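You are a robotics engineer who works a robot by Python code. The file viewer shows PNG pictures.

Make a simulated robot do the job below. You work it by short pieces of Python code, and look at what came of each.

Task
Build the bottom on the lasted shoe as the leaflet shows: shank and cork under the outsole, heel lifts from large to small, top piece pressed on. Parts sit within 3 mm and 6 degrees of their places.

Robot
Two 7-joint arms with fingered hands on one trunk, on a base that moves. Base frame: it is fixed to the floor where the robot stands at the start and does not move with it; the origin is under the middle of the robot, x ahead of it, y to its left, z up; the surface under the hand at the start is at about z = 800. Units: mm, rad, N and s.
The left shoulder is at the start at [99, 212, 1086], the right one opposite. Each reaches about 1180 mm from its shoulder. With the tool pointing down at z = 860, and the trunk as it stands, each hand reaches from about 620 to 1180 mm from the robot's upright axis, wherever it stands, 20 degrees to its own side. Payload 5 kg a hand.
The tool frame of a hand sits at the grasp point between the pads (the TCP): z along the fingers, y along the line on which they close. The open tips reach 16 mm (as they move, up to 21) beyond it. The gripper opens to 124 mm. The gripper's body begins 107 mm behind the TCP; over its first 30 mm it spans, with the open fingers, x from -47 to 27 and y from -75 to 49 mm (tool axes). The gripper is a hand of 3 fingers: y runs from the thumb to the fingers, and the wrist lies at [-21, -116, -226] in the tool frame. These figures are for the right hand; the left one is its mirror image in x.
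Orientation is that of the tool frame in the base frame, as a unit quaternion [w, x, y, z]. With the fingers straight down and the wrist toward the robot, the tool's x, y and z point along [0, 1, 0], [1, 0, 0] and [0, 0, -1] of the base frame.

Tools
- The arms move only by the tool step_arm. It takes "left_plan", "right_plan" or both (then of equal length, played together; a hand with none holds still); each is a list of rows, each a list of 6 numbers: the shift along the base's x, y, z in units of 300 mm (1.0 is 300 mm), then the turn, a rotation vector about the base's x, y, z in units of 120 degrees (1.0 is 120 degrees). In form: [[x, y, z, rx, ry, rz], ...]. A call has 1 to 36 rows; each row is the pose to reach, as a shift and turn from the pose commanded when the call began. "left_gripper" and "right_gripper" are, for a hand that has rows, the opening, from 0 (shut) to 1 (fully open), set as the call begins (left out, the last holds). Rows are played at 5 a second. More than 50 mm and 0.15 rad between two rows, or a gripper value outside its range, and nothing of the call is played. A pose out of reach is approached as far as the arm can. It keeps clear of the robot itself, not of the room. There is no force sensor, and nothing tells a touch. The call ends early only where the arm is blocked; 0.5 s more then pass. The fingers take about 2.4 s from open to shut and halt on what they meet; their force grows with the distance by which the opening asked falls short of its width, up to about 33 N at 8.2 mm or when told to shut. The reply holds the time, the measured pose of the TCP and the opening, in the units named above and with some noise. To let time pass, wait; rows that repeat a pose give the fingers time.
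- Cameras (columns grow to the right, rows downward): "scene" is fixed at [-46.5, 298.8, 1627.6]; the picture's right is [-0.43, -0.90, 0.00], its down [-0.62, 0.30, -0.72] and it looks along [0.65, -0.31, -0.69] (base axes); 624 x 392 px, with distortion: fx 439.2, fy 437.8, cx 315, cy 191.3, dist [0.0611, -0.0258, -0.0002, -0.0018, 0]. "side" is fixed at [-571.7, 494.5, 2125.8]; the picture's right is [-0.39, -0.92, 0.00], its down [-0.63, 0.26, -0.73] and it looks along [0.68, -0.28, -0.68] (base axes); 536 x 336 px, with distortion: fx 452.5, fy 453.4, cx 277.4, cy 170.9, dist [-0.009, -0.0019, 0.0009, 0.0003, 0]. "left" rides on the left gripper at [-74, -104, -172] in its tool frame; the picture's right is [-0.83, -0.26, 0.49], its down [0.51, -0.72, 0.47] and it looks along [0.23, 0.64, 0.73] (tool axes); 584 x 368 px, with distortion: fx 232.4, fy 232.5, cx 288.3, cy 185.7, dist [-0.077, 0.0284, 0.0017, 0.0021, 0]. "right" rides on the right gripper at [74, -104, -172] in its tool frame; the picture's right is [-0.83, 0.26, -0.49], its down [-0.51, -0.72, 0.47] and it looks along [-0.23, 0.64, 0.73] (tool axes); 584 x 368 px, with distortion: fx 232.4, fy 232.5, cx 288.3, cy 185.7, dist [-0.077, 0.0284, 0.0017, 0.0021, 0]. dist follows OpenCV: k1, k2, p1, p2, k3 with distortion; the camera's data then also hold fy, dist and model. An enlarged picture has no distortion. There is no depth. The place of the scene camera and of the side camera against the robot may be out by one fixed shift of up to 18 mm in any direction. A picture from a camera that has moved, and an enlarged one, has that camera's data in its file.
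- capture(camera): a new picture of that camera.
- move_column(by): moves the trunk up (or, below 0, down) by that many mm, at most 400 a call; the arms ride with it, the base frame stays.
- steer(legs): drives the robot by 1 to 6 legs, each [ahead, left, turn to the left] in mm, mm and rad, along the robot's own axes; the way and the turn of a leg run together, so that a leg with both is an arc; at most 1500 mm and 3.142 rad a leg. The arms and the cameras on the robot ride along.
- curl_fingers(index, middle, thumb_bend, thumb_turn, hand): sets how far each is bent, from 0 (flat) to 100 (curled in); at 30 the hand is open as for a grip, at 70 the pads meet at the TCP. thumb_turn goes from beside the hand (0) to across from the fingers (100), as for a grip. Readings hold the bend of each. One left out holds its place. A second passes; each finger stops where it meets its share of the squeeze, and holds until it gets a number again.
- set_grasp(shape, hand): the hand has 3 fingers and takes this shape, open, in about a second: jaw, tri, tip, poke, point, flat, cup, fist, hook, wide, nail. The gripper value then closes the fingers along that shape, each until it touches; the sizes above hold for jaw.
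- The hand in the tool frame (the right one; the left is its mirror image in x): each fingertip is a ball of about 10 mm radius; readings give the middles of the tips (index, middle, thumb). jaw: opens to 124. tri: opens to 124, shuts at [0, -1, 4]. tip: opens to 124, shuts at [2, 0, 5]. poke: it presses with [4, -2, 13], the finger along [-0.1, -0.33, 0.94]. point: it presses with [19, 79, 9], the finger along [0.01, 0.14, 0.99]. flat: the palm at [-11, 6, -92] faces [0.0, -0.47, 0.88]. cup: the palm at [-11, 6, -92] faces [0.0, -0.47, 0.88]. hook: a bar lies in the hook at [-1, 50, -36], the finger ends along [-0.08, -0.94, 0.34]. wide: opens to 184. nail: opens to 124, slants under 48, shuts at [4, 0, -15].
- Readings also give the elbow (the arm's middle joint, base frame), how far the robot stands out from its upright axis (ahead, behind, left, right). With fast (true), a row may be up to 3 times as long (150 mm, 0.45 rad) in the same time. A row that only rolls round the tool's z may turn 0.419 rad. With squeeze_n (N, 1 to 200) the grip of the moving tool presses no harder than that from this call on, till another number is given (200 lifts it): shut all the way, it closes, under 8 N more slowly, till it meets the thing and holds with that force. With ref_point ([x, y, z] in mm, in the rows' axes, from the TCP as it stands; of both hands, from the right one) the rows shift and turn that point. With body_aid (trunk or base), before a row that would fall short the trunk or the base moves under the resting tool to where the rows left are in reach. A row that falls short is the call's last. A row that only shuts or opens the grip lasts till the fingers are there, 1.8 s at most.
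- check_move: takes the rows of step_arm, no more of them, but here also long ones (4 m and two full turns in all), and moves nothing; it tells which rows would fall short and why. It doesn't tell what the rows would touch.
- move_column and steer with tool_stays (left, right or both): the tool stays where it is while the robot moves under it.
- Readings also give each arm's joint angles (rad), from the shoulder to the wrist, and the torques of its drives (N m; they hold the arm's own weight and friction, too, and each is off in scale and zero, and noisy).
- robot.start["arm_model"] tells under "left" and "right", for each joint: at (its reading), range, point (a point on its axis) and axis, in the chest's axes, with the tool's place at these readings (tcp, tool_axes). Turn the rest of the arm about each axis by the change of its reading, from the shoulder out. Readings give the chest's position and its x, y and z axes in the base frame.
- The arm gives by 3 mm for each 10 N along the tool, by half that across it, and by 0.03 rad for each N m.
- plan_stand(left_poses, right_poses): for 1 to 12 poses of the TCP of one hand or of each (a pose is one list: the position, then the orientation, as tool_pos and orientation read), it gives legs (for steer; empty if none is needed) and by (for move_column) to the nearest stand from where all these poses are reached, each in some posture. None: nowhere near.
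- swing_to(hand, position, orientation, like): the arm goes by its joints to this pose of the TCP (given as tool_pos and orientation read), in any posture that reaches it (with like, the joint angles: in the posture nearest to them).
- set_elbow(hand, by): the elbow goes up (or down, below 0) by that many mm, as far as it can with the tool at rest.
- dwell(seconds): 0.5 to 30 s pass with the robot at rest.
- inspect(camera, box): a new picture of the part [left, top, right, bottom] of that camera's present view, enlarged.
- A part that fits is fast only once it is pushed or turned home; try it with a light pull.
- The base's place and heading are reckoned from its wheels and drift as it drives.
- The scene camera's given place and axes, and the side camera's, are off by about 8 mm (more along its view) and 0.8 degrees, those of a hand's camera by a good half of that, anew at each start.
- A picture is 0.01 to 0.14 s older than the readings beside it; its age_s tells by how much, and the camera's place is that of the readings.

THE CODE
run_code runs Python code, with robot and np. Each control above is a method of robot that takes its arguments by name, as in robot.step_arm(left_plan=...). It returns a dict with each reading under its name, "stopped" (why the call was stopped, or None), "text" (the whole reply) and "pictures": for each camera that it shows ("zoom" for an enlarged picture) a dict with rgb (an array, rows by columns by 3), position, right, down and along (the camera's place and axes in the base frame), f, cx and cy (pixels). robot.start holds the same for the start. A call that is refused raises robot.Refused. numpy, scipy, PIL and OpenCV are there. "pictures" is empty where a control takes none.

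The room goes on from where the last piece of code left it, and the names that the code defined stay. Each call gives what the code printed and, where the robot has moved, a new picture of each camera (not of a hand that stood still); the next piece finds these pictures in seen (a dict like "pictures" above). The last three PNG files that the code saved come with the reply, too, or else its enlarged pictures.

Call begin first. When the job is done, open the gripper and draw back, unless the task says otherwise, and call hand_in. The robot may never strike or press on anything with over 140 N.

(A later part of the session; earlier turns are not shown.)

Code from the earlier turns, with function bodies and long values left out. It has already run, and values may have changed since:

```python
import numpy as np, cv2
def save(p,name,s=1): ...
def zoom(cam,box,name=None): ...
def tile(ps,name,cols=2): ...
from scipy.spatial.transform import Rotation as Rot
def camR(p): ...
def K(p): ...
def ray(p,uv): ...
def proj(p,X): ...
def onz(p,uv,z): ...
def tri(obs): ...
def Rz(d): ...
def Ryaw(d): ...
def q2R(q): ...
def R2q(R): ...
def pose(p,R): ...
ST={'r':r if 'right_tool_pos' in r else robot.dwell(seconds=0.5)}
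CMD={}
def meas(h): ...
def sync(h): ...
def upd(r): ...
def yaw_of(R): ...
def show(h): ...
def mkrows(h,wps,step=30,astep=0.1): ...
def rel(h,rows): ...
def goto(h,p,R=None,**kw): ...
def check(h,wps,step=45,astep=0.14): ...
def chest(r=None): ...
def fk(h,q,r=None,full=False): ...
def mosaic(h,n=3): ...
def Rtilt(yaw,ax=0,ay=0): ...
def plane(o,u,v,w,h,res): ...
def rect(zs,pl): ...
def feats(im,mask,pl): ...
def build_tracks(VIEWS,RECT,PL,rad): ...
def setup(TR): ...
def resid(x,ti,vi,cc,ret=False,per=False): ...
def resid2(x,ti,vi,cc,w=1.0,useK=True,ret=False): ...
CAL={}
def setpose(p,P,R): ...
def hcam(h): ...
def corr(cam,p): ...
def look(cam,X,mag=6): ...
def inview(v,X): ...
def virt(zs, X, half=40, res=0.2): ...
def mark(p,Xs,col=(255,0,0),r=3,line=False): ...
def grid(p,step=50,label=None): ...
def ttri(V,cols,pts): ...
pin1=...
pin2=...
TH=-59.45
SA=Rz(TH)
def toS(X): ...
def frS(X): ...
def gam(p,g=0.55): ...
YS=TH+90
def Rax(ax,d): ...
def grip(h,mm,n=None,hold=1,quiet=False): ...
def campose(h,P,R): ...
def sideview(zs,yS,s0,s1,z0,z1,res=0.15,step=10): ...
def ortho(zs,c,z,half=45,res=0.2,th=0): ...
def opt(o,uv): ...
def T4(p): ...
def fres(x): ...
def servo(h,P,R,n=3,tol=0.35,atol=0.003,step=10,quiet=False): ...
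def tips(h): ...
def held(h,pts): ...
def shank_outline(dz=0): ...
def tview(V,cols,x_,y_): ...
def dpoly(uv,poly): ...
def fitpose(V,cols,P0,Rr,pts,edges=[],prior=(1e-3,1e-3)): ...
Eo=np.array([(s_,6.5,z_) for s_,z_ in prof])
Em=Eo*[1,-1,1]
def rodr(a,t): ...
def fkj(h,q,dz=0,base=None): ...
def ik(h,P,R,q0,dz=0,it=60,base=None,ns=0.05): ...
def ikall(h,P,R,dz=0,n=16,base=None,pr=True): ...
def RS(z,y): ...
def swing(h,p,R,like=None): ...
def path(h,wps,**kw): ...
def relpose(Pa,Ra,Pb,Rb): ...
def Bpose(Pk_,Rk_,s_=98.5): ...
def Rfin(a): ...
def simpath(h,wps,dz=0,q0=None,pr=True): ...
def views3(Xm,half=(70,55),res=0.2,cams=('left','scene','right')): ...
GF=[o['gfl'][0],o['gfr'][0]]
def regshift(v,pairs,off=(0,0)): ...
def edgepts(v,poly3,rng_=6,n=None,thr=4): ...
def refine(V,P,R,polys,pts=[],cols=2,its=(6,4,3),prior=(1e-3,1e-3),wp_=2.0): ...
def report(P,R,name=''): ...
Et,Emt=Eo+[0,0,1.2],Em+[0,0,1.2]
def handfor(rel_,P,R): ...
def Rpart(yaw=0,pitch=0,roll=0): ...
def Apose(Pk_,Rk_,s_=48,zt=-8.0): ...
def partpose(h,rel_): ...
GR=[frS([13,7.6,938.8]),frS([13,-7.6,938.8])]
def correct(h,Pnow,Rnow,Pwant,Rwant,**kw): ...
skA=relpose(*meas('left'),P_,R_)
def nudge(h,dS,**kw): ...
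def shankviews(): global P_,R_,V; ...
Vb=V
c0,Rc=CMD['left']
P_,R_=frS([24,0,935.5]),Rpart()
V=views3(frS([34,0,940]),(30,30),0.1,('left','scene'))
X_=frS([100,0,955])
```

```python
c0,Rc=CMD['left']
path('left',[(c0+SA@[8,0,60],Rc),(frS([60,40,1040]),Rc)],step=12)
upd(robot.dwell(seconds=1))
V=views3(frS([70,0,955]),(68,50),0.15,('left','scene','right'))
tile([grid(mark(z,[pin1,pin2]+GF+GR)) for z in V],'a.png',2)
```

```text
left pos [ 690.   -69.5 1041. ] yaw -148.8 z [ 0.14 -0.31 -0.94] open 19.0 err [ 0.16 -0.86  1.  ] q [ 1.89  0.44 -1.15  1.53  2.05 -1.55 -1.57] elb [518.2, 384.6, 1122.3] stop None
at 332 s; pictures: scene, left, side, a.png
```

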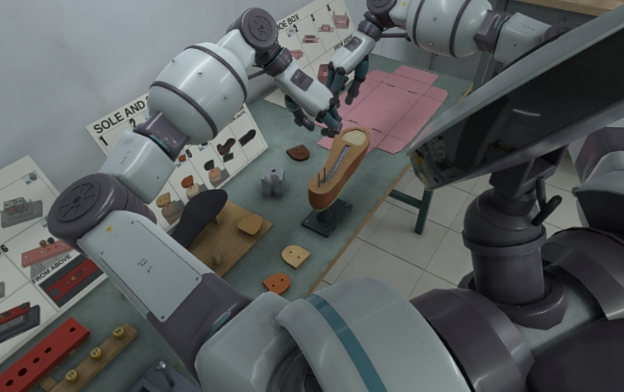

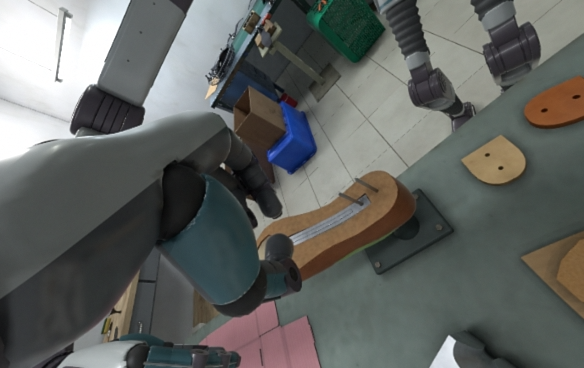

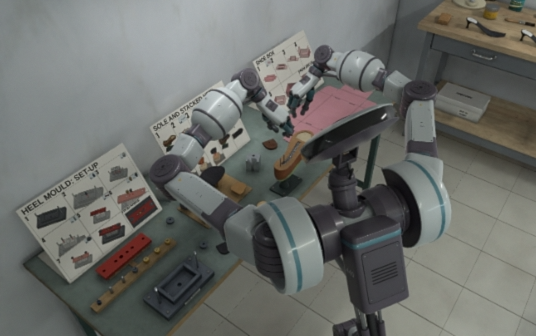

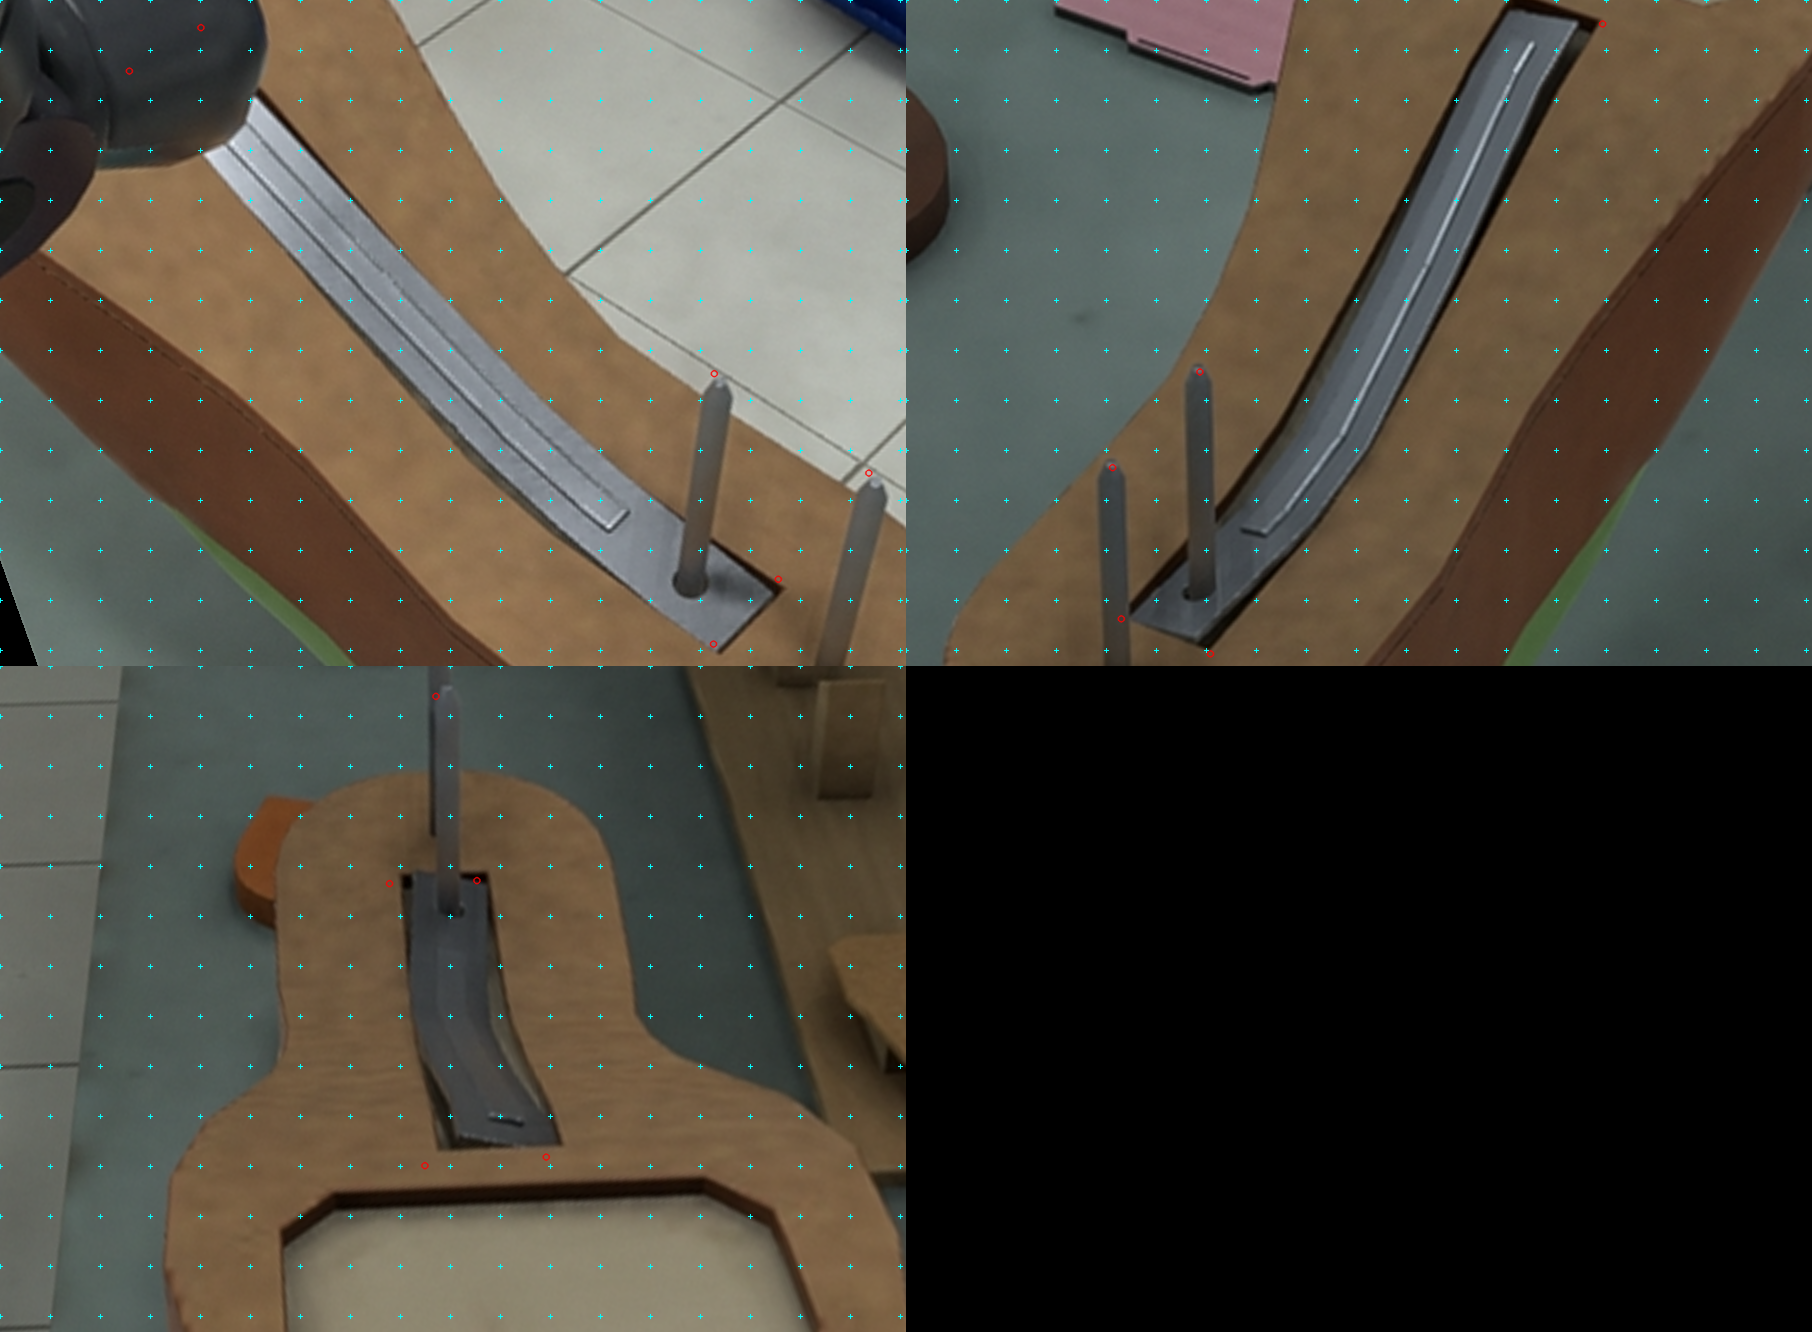

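```python
V[0]=regshift(V[0],[(pin2,(721,381)),(pin1,(877,483)),(GR[1],(784,588)),(GR[0],(720,654))])
V[2]=regshift(V[2],[(GR[1],(401,874)),(GR[0],(488,872)),(GF[1],(439,1150)),(GF[0],(563,1145))],off=np.array([0,666]))
pts=[((-10,-6.5,1.2),(774,589)),((-10,6.5,1.2),(1133,616)),((-10,-6.5,1.2),(1199,637)),((105.8,6.5,37.8),(1510,10)),((105.8,-6.5,37.8),(1578,22)),((105.8,-6.5,37.8),(455,1133)),((-10,-6.5,1.2),(413,872))]
P_,R_=fitpose(V,2,frS([24,0,936.5]),Rpart(0,0,-10),pts,[(Emt,(1368,440)),(Emt,(1310,520)),(Emt,(1450,272)),(Et,(470,445)),(Emt,(550,405)),(Et,(490,1020)),(Emt,(416,1030))]);report(P_,R_)
print('near edge, underside',toS(P_+Em@R_.T));print('far edge',toS(P_+Eo@R_.T))
tile([mark(z,P_+shank_outline(1.2)@R_.T,line=True) for z in V],'a.png',2)
```

```text
reg shift px [7.25 9.46]
reg shift px [ 13.82 -11.01]
fit res [-1.  -0.5 -4.3  3.9  0.7  1.   0.4 -3.1  2.4 -2.   3.   1.1  2.5 -4.9 -4.1 -4.8 -5.6 -2.7  0.7  4.6  4.1]
 S pos [ 24.13   0.01 937.7 ] yaw -3.65 pitch(toe up) 0.18 roll -12.51
near edge, underside [[ 13.74  -5.69 939.07]
 [ 42.68  -7.53 939.16]
 [ 50.68  -7.78 940.36]
 [ 59.68  -7.9  942.44]
 [ 69.71  -7.56 946.86]
 [ 79.74  -7.16 951.58]
 [ 89.77  -6.74 956.39]
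 [ 99.81  -6.18 961.8 ]
 [109.85  -5.67 967.  ]
 [119.88  -5.29 971.62]
 [129.7   -5.14 975.17]]
far edge [[ 14.56   6.98 936.26]
 [ 43.5    5.13 936.35]
 [ 51.49   4.88 937.54]
 [ 60.5    4.76 939.62]
 [ 70.53   5.1  944.05]
 [ 80.56   5.5  948.76]
 [ 90.59   5.93 953.58]
 [100.63   6.48 958.98]
 [110.66   6.99 964.18]
 [120.69   7.37 968.8 ]
 [130.51   7.53 972.35]]
at 332 s; pictures: a.png
```

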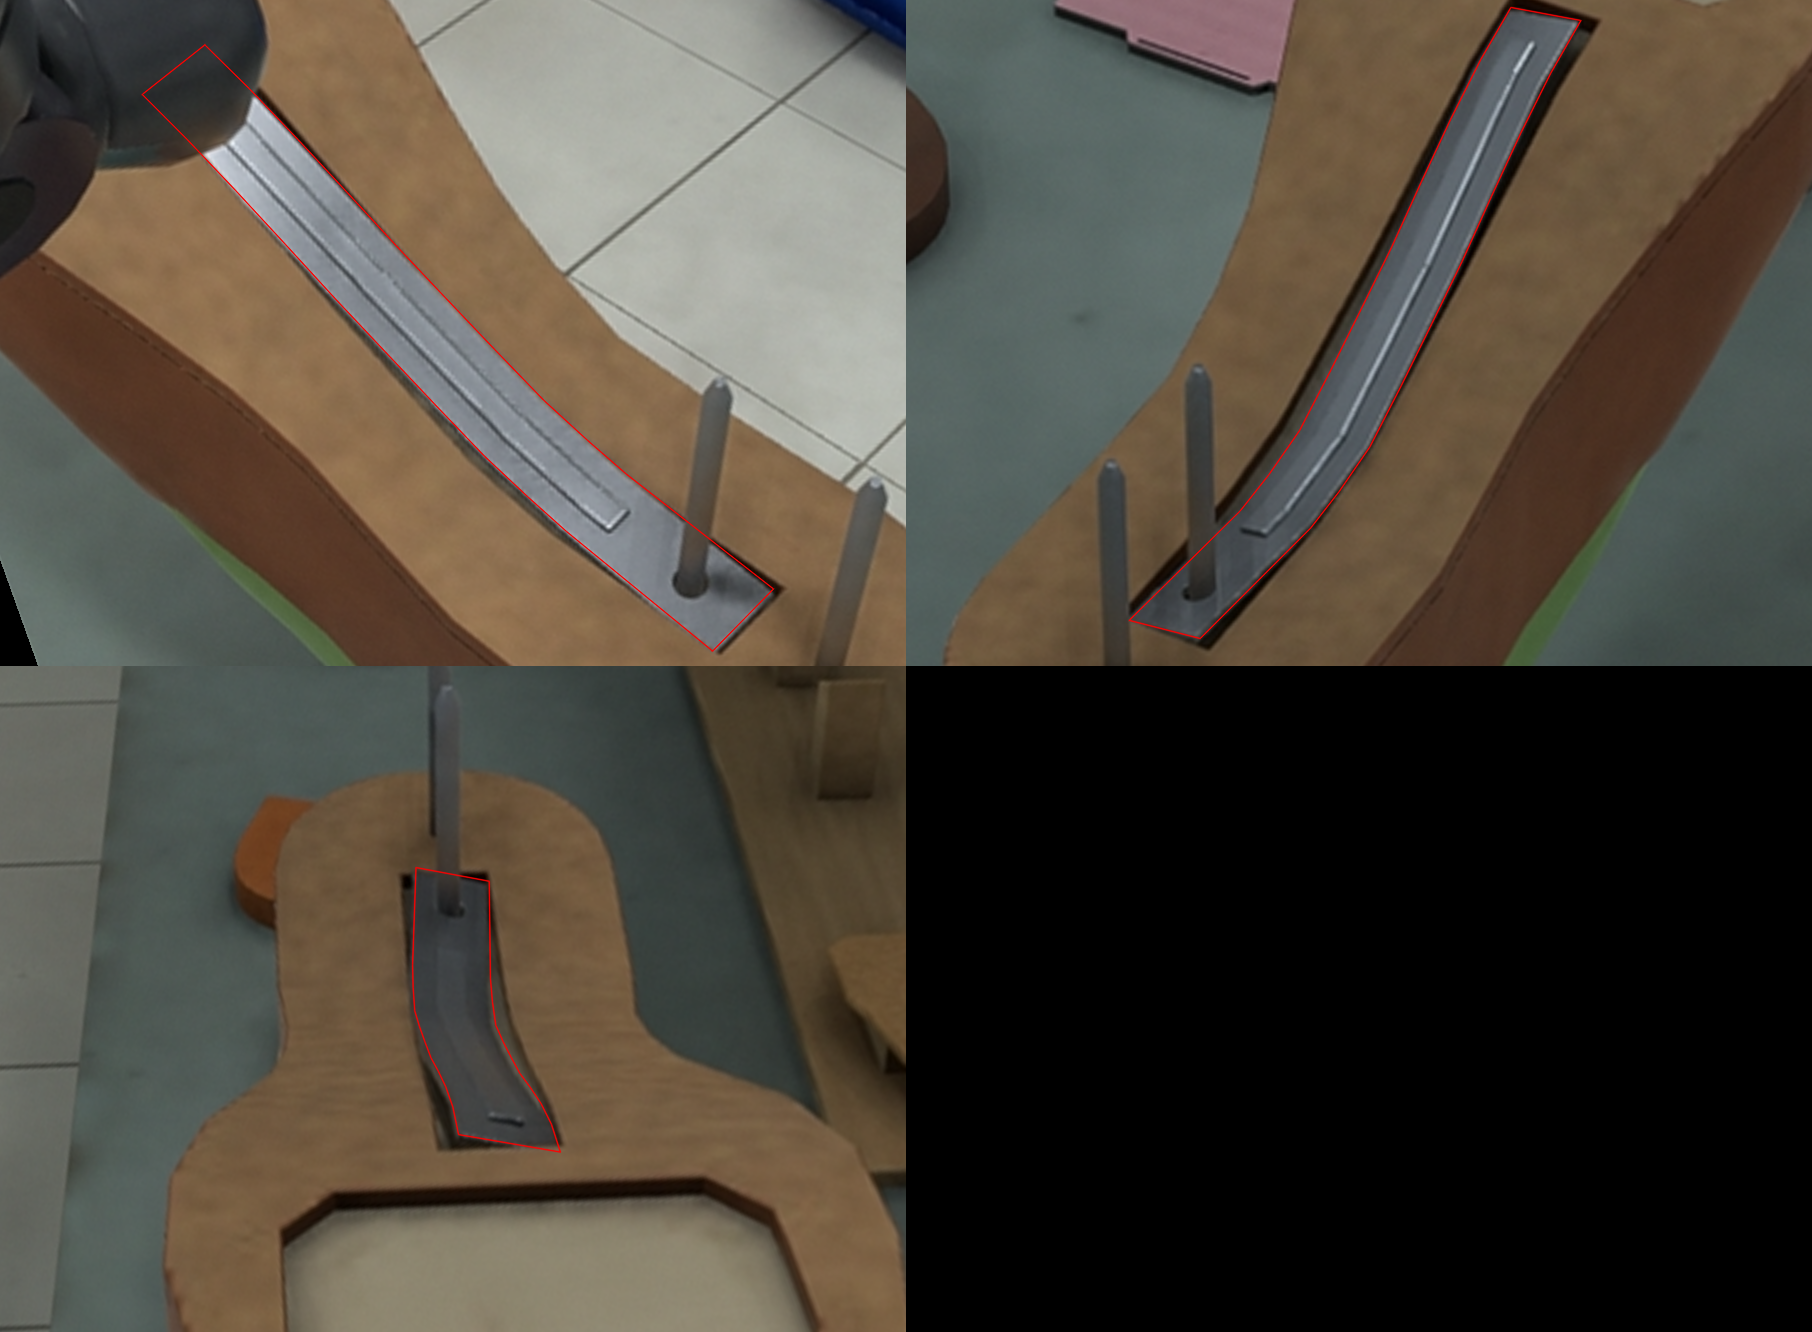

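```python
grip('left',24,n=200)
Rn=Ryaw(TH-90)@Rot.from_euler('y',24,degrees=True).as_matrix()
Pn=frS([68,0,945.0])-Rn@np.array([-4.3,-0.5,-4.8])
path('left',[(Pn+[0,0,70],Rn),(Pn+[0,0,10],Rn)],step=12)
e_=meas('left')[0]-CMD['left'][0]
goto('left',Pn-e_*[1,1,0.5],Rn,step=2,hold=2)
print('insole point in tool frame',(frS([68,0,945.0])-meas('left')[0])@meas('left')[1])
def v2():
    X_=frS([62,0,946]);return views3(X_,(30,30),0.1,('left','scene'))+[virt([look('right',X_,6)],X_,(30,30),0.1)]
Vb=v2()
grip('left',7,n=3,hold=1);upd(robot.dwell(seconds=1));print(ST['r']['left_opening'])
V=v2();tile([grid(z) for z in Vb+V],'a.png',3)
```

```text
opening 24.2 tips [[-5.3, 22.3, -15.5], [12.7, -4.7, -57.8], [-2.8, -23.3, -16.7]] bend [72.0, 93.0, 50.0, 100.0] None
left pos [ 661.4 -102.3  952.6] yaw -149.3 z [ 0.21 -0.35 -0.91] open 24.2 err [-0.62 -1.12  0.24] q [ 1.78  0.45 -1.2   1.66  1.92 -1.38 -1.61] elb [505.6, 393.5, 1070.7] stop None
left pos [ 662.9 -101.9  944. ] yaw -149.3 z [ 0.21 -0.35 -0.91] open 24.2 err [ 0.26 -1.84  1.75] q [ 1.77  0.45 -1.2   1.66  1.91 -1.38 -1.62] elb [506.1, 393.1, 1067.0] stop None
insole point in tool frame [-5.95 -0.13 -3.73]
opening 8.2 tips [[-6.1, 13.2, -14.8], [13.4, -3.8, -59.0], [-2.7, -14.8, -16.6]] bend [74.0, 94.0, 50.0, 100.0] None
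8.3
at 339 s; pictures: scene, left, side, a.png
```

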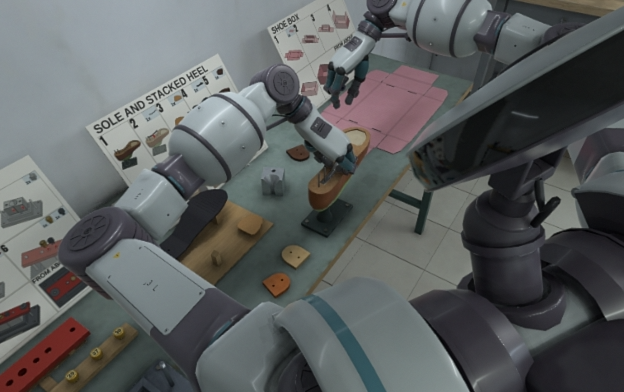

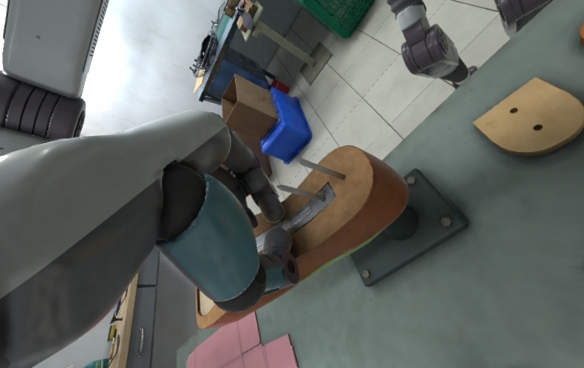

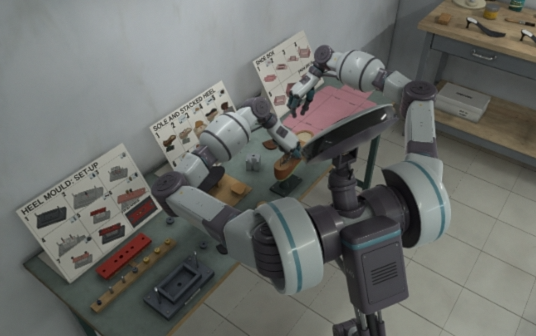

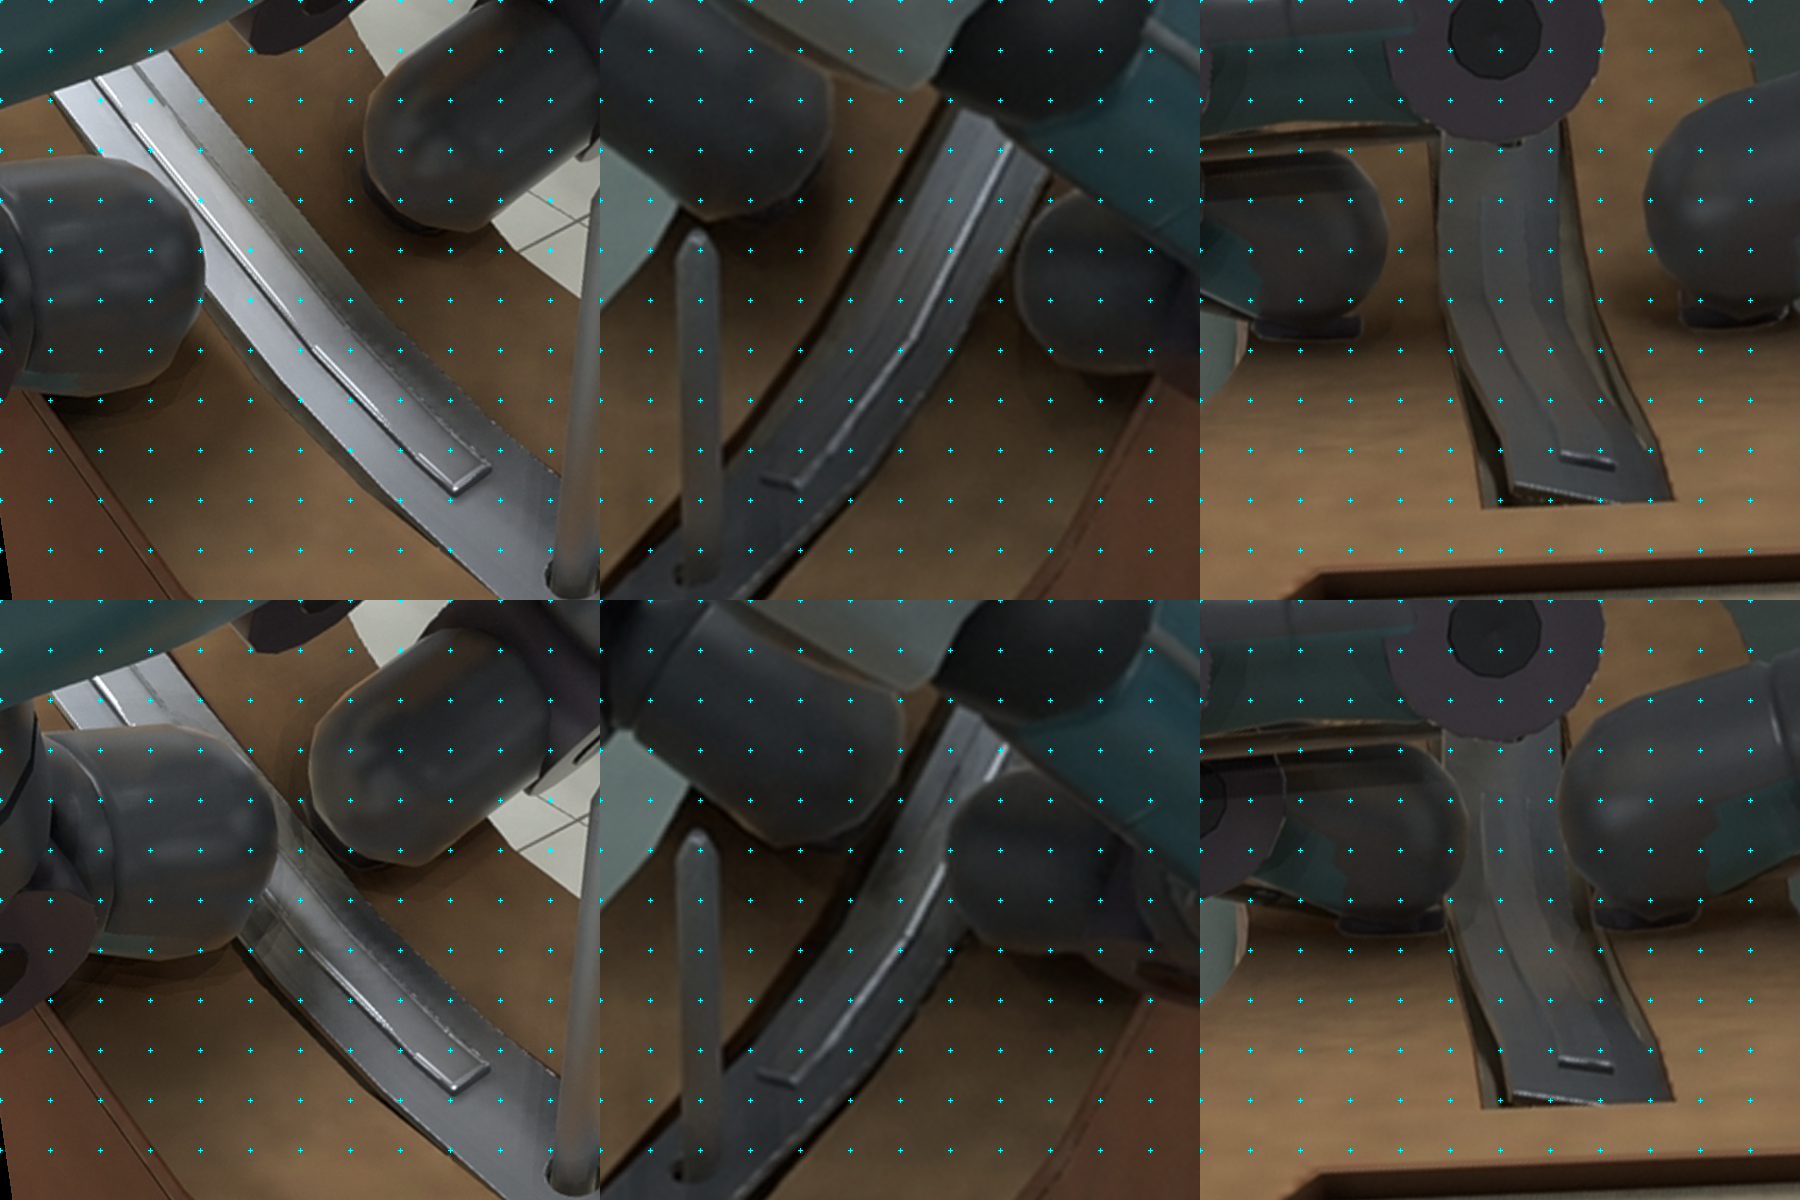

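```python
grip('left',3.5,n=3,hold=1);upd(robot.dwell(seconds=1));print(ST['r']['left_opening'])
Vb=v2()
grip('left',20,n=200);upd(robot.dwell(seconds=0.5))
V=v2();tile([grid(z) for z in Vb+V],'a.png',3)
```

```text
opening 5.1 tips [[-6.5, 11.8, -15.1], [13.0, -3.7, -63.0], [-3.1, -12.2, -16.7]] bend [74.0, 96.0, 52.0, 100.0] None
4.0
opening 19.9 tips [[-5.4, 20.5, -14.1], [13.1, -4.6, -57.4], [-2.5, -21.1, -15.4]] bend [72.0, 93.0, 50.0, 100.0] None
at 343 s; pictures: scene, left, side, a.png
```

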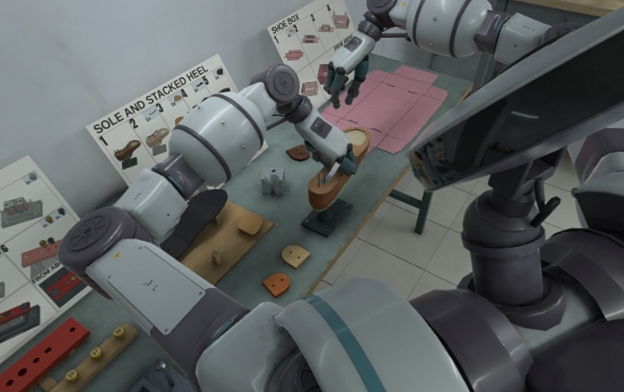

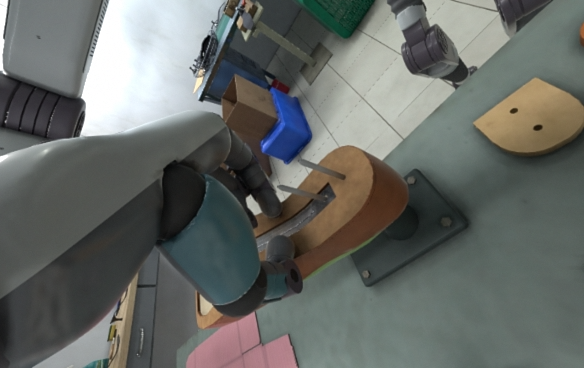

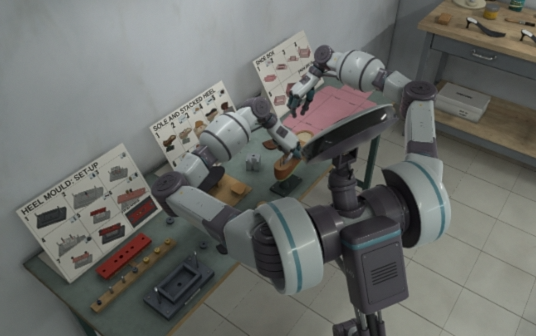

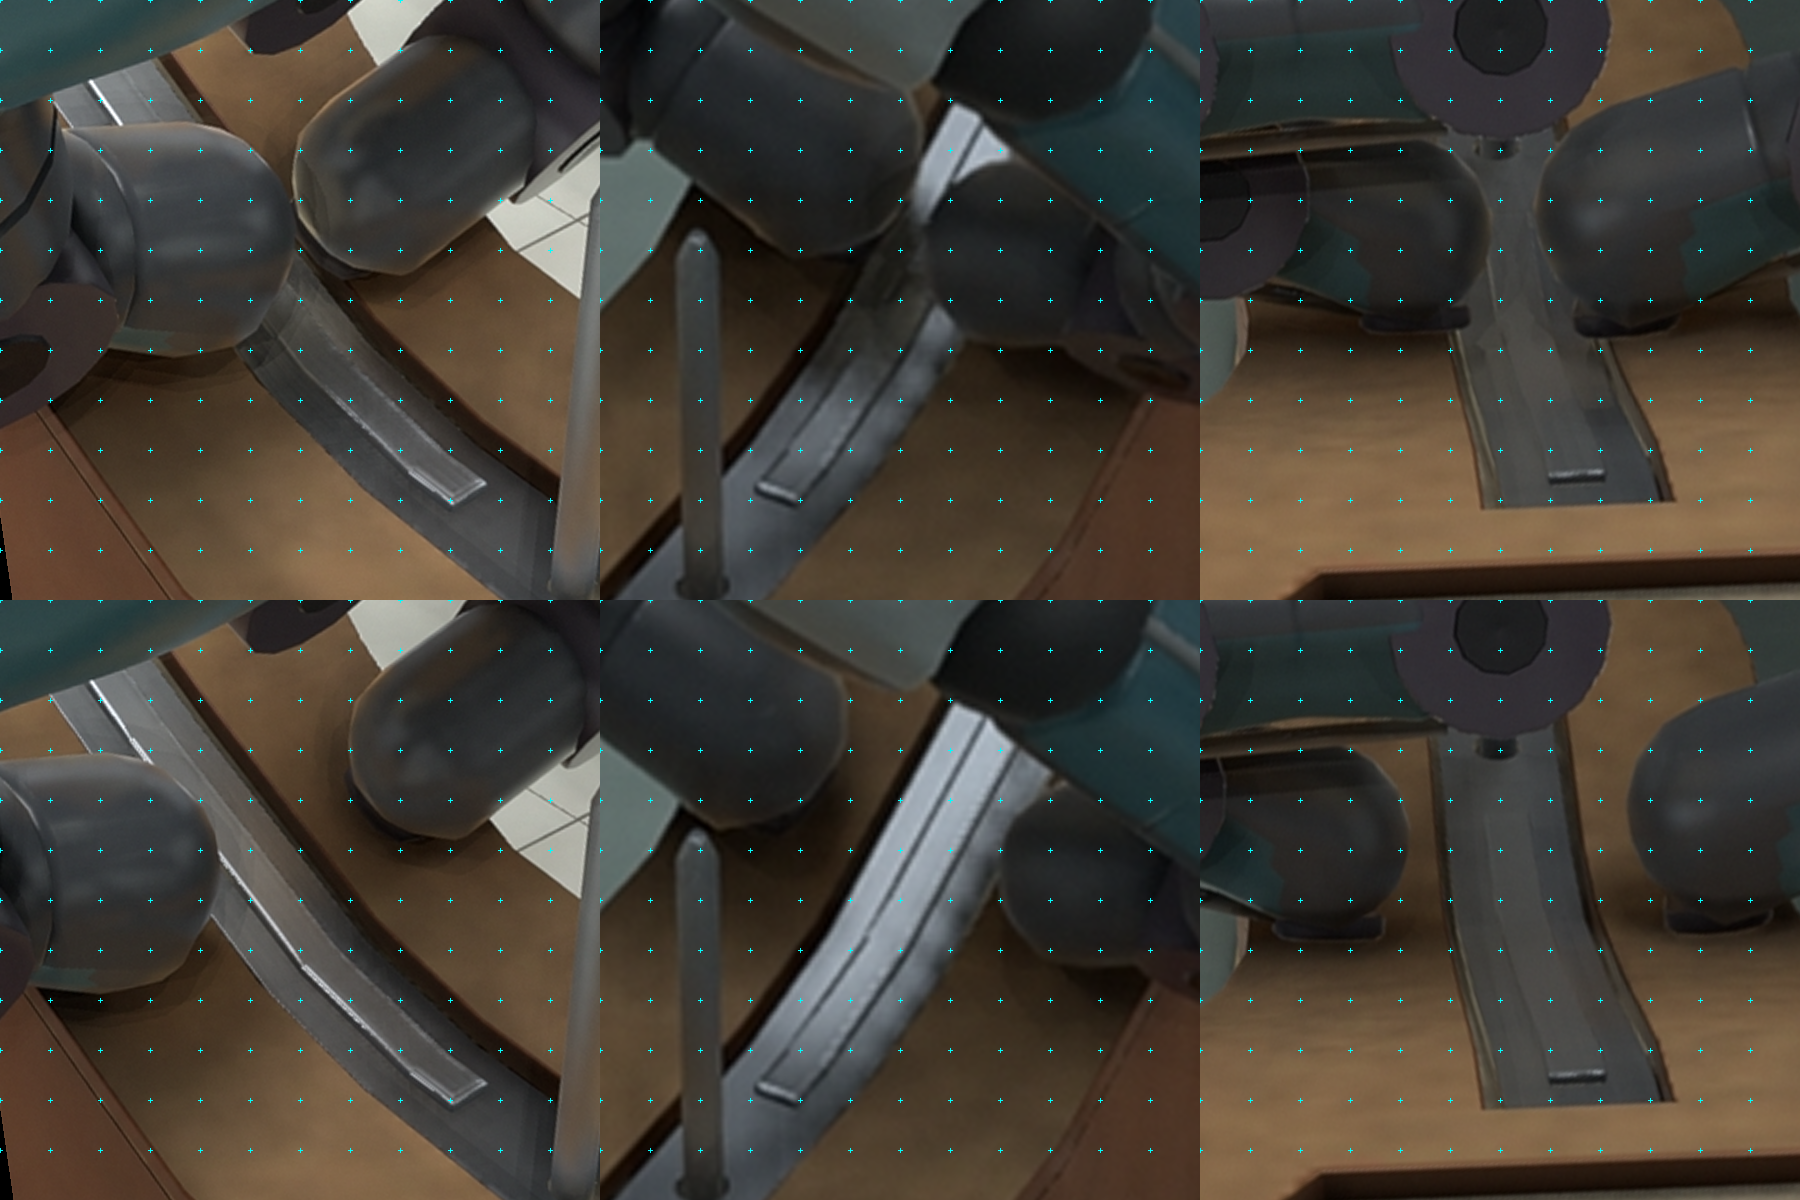

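```python
RL=Ryaw(TH-90)
c0,Rc=CMD['left']
path('left',[(c0+SA@[3,0,20],Rc),(frS([85,0,1030]),Rc),(frS([100,0,1095]),RL)],step=12)
upd(robot.dwell(seconds=0.5))
Vs=views3(frS([70,0,955]),(68,50),0.15,('scene','right'))
ims=[]
for o_ in (68,62,57,53,49,45):
    grip('left',o_,quiet=True,hold=2); upd(robot.dwell(seconds=0.5)); print(o_,ST['r']['left_opening'],ST['r']['left_fingertips'])
    P,R=meas('left'); z=look('right',P+[0,0,10],4.5)
    vv=virt([z],P+[0,0,10],(55,22),0.12)
    ims.append(grid(mark(vv,tips('left')[[0,2]],r=2),83,f'nail {o_}'))
tile(ims,'a.png',2);tile(Vs,'b.png',2)
```

```text
left pos [ 675.1 -124.1 1096.6] yaw -149.1 z [-0.  0. -1.] open 20.3 err [-0.63 -0.68  1.6 ] q [ 2.08  0.2  -1.26  1.3   2.14 -1.77 -1.36] elb [554.6, 275.1, 1203.3] stop None
68 68.7 [[0.3, 44.2, 1.4], [13.1, -4.6, -57.4], [1.2, -43.5, -0.2]]
62 61.8 [[-1.1, 40.7, -2.8], [13.5, -4.4, -56.1], [-2.1, -42.2, -4.7]]
57 56.2 [[-2.0, 37.9, -7.1], [13.2, -3.8, -56.6], [-2.1, -38.7, -9.4]]
53 52.7 [[-1.4, 36.3, -9.8], [12.5, -3.6, -56.7], [-2.1, -36.5, -11.8]]
49 49.1 [[-3.4, 32.6, -13.7], [13.2, -4.4, -57.2], [-3.5, -34.7, -15.9]]
45 44.9 [[-2.9, 33.2, -14.0], [13.2, -4.4, -57.2], [-2.2, -32.9, -16.5]]
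at 357 s; pictures: scene, left, side, a.png, b.png
```

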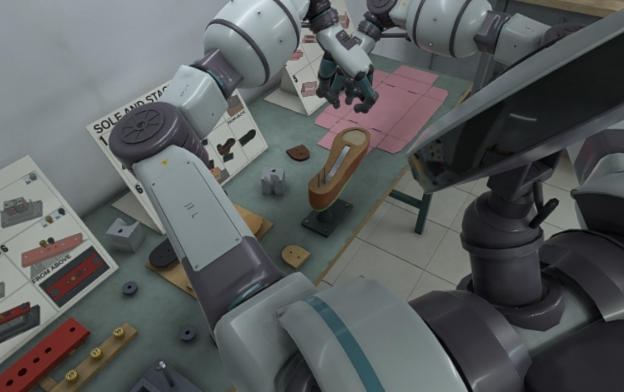

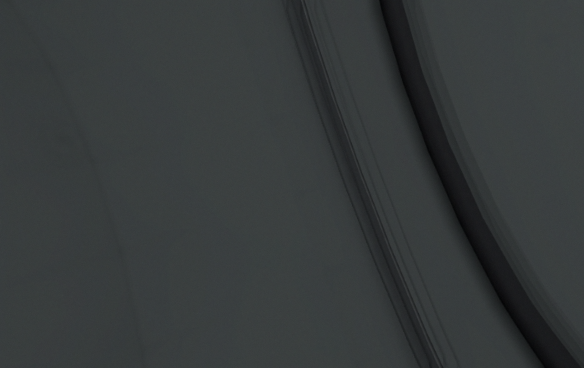

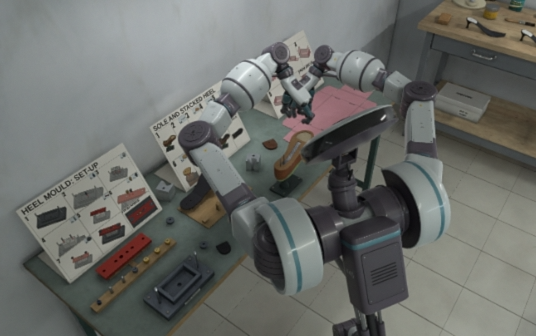

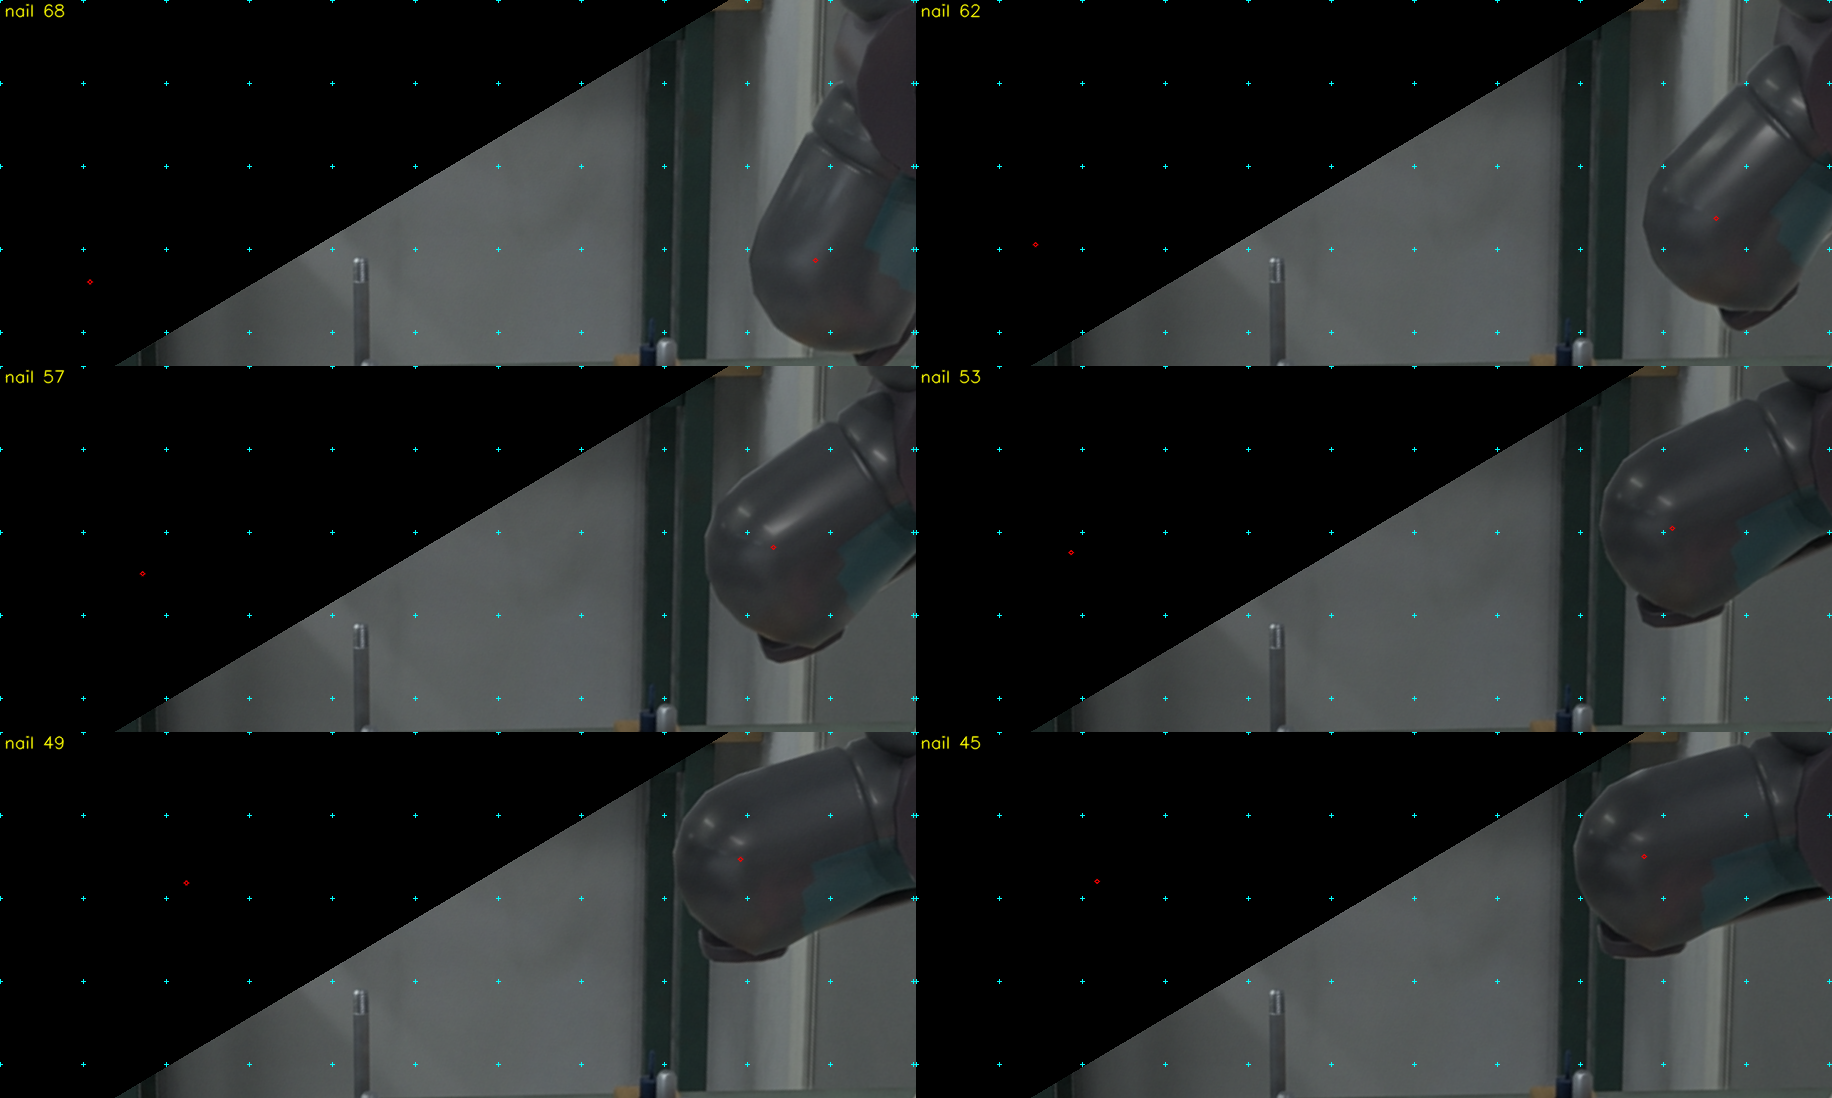

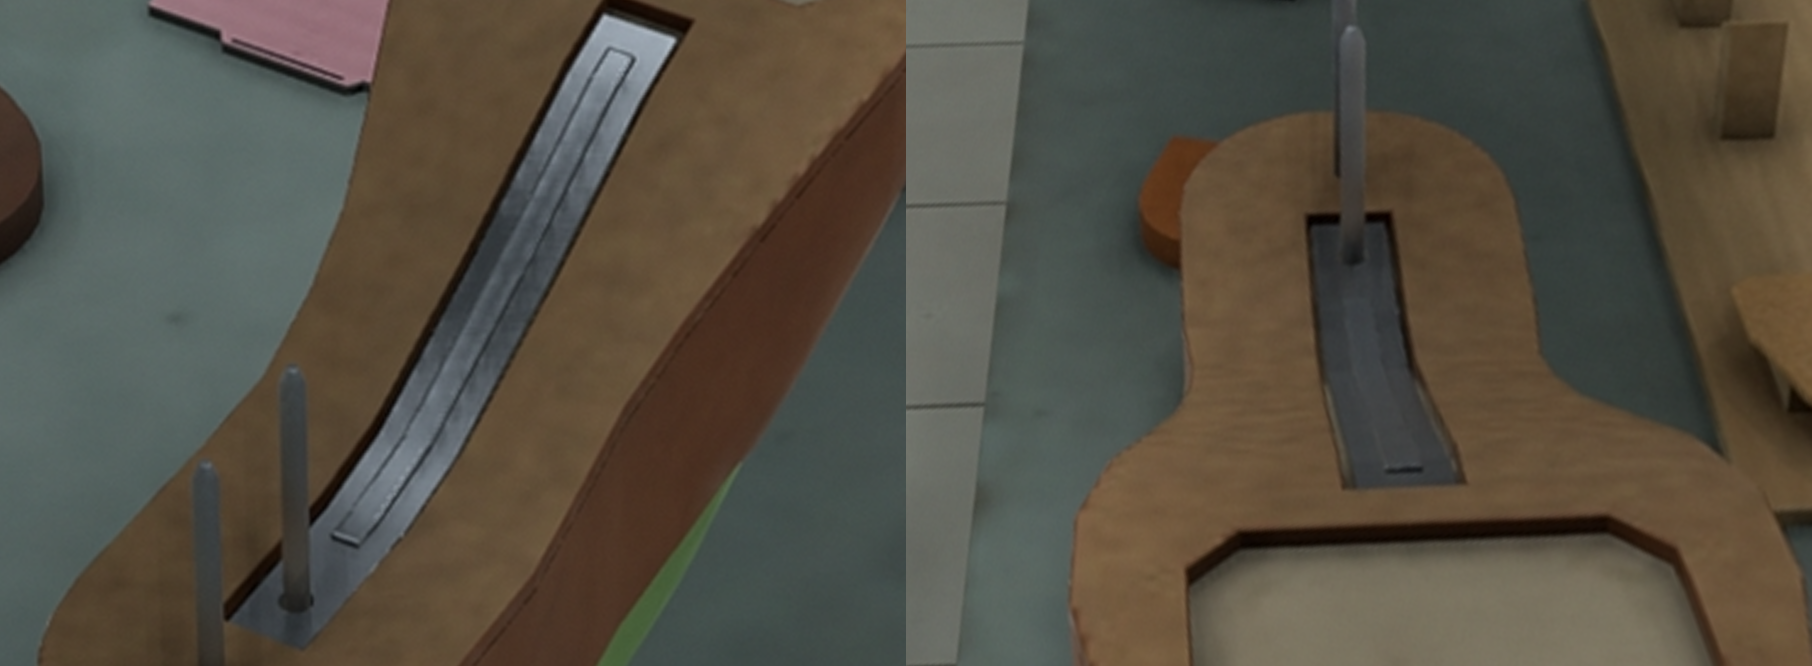

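```python
def camclear(h,q,dz=0):
    P,R,J,ps=fkj(h,q,dz);c=P+R@CAL[h][0];a,b=ps[3],ps[5];t=np.clip((c-a)@(b-a)/((b-a)@(b-a)),0,1);return float(np.linalg.norm(c-a-t*(b-a)))
print('now',camclear('left',ST['r']['left_joint angles']),'right earlier',camclear('right',[1.44,0.59,-1.48,0.89,-0.18,1.79,1.31]),'left at shank',camclear('left',[1.82,0.44,-1.16,1.65,1.97,-1.4,-1.57]))
def simpath(h,wps,dz=0,q0=None,pr=True):
    q=np.array(ST['r'][h+'_joint angles'] if q0 is None else q0);keep=CMD[h]
    for p_,R_ in wps:
        worst=9;we=0;cc_=999
        for a_,b_ in mkrows(h,[(p_,R_)],40,0.2):
            q,e_,m_,ps=ik(h,a_,b_,q,dz,12);worst=min(worst,m_);we=max(we,e_);cc_=min(cc_,camclear(h,q,dz))
        CMD[h]=(np.array(p_,float),R_ if R_ is not None else CMD[h][1])
        if pr: print('  ',q,'margin %.2f err %.3f cam %.0f'%(worst,we,cc_),'elbS',np.round(toS(ps[3])),'wrS',np.round(toS(ps[5])))
    CMD[h]=keep;return q
wl=[(frS([40,40,1070]),RL@Rot.from_euler('y',25,degrees=True).as_matrix()),(frS([-150,170,1080]),Rtilt(TH-45,-15,10)),(frS([-330,190,1080]),Rtilt(TH,-15,0))]
simpath('left',wl)
c=check('left',wl)
if 'every row' in c['text']: path('left',wl)
print('right via yaw up');simpath('right',[(frS([230,60,1100]),Ryaw(100)),(frS([200,20,1100]),Ryaw(YS)),(frS([162,2,975]),Ryaw(YS))])
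print('right via yaw round');simpath('right',[(frS([200,0,1100]),Ryaw(180)),(frS([150,0,1100]),Ryaw(-90)),(frS([150,0,1100]),Ryaw(YS)),(frS([-108,132,900]),Ryaw(YS)),(frS([-108,132,820]),Ryaw(YS)),(frS([162,2,1050]),Ryaw(YS)),(frS([162,2,975]),Ryaw(YS))])
```

```text
now 33.17116497286808 right earlier 49.1029898712225 left at shank 75.87266708239828
   [ 1.94  0.52 -1.17  1.64  2.09 -1.47 -1.61] margin 0.36 err 0.000 cam 48 elbS [-456.  132. 1144.] wrS [ -36.  156. 1283.]
   [ 1.77  0.92 -0.95  1.69  2.16 -1.4  -1.16] margin 0.55 err 0.000 cam 67 elbS [-652.  101. 1115.] wrS [-279.  282. 1269.]
   [ 1.51  1.45 -0.78  2.    2.08 -1.   -0.61] margin 0.52 err 0.000 cam 78 elbS [-857.  -34. 1173.] wrS [-500.  211. 1268.]
every row is in reach
left fingertips at the last pose, as now bent (base frame): [[633.0, 316.0, 1103.0], [623.0, 365.0, 1135.0], [601.0, 372.0, 1088.0]]
left pos [ 620.4  341.5 1079.7] yaw -59.2 z [ 0.13 -0.23 -0.97] open 44.9 err [-0.39 -1.97 -0.3 ] q [ 1.74  1.48 -1.03  2.    2.11 -0.97 -0.62] elb [156.0, 683.1, 1187.0] stop None
right via yaw up
   [ 2.29  0.76 -1.61  1.31 -0.86  1.45  1.95] margin 0.56 err 0.000 cam 53 elbS [ 320. -399. 1266.] wrS [ 346.   39. 1325.]
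   [ 2.53  0.98 -1.83  1.89 -1.56  0.99  3.  ] margin 0.00 err 0.559 cam 68 elbS [ 338. -517. 1310.] wrS [ 222.  -90. 1330.]
   [ 1.43  0.83 -0.7   2.03 -2.08  1.45  3.  ] margin 0.00 err 0.624 cam 103 elbS [ 309. -487. 1009.] wrS [ 185. -109. 1204.]
right via yaw round
   [ 2.52  0.54 -2.02  1.31 -0.75  1.97  0.72] margin 0.04 err 0.000 cam 47 elbS [ 263. -331. 1358.] wrS [ 241.  111. 1325.]
   [ 2.7   0.5  -2.08  1.78 -1.39  1.88 -0.5 ] margin 0.02 err 0.000 cam 99 elbS [ 236. -344. 1426.] wrS [  39.   41. 1325.]
   [ 2.26  1.01 -1.47  2.03 -1.71  1.17 -2.6 ] margin 0.16 err 0.000 cam 108 elbS [ 349. -514. 1245.] wrS [ 171. -116. 1325.]
   [ 2.08  0.45 -1.7   1.94 -2.22  1.12 -2.01] margin 0.45 err 0.000 cam 108 elbS [ 252. -264. 1181.] wrS [ -87.   16. 1125.]
   [ 1.99  0.43 -1.77  1.9  -2.35  1.05 -1.96] margin 0.51 err 0.000 cam 108 elbS [ 246. -261. 1140.] wrS [ -87.   16. 1045.]
   [ 2.24  1.03 -1.56  2.03 -1.76  1.08 -2.61] margin 0.40 err 0.000 cam 108 elbS [ 350. -522. 1235.] wrS [ 183. -114. 1275.]
   [ 2.14  1.04 -1.61  2.04 -1.89  0.99 -2.57] margin 0.41 err 0.000 cam 108 elbS [ 352. -524. 1206.] wrS [ 183. -114. 1200.]
at 362 s; pictures: scene, left, side
```

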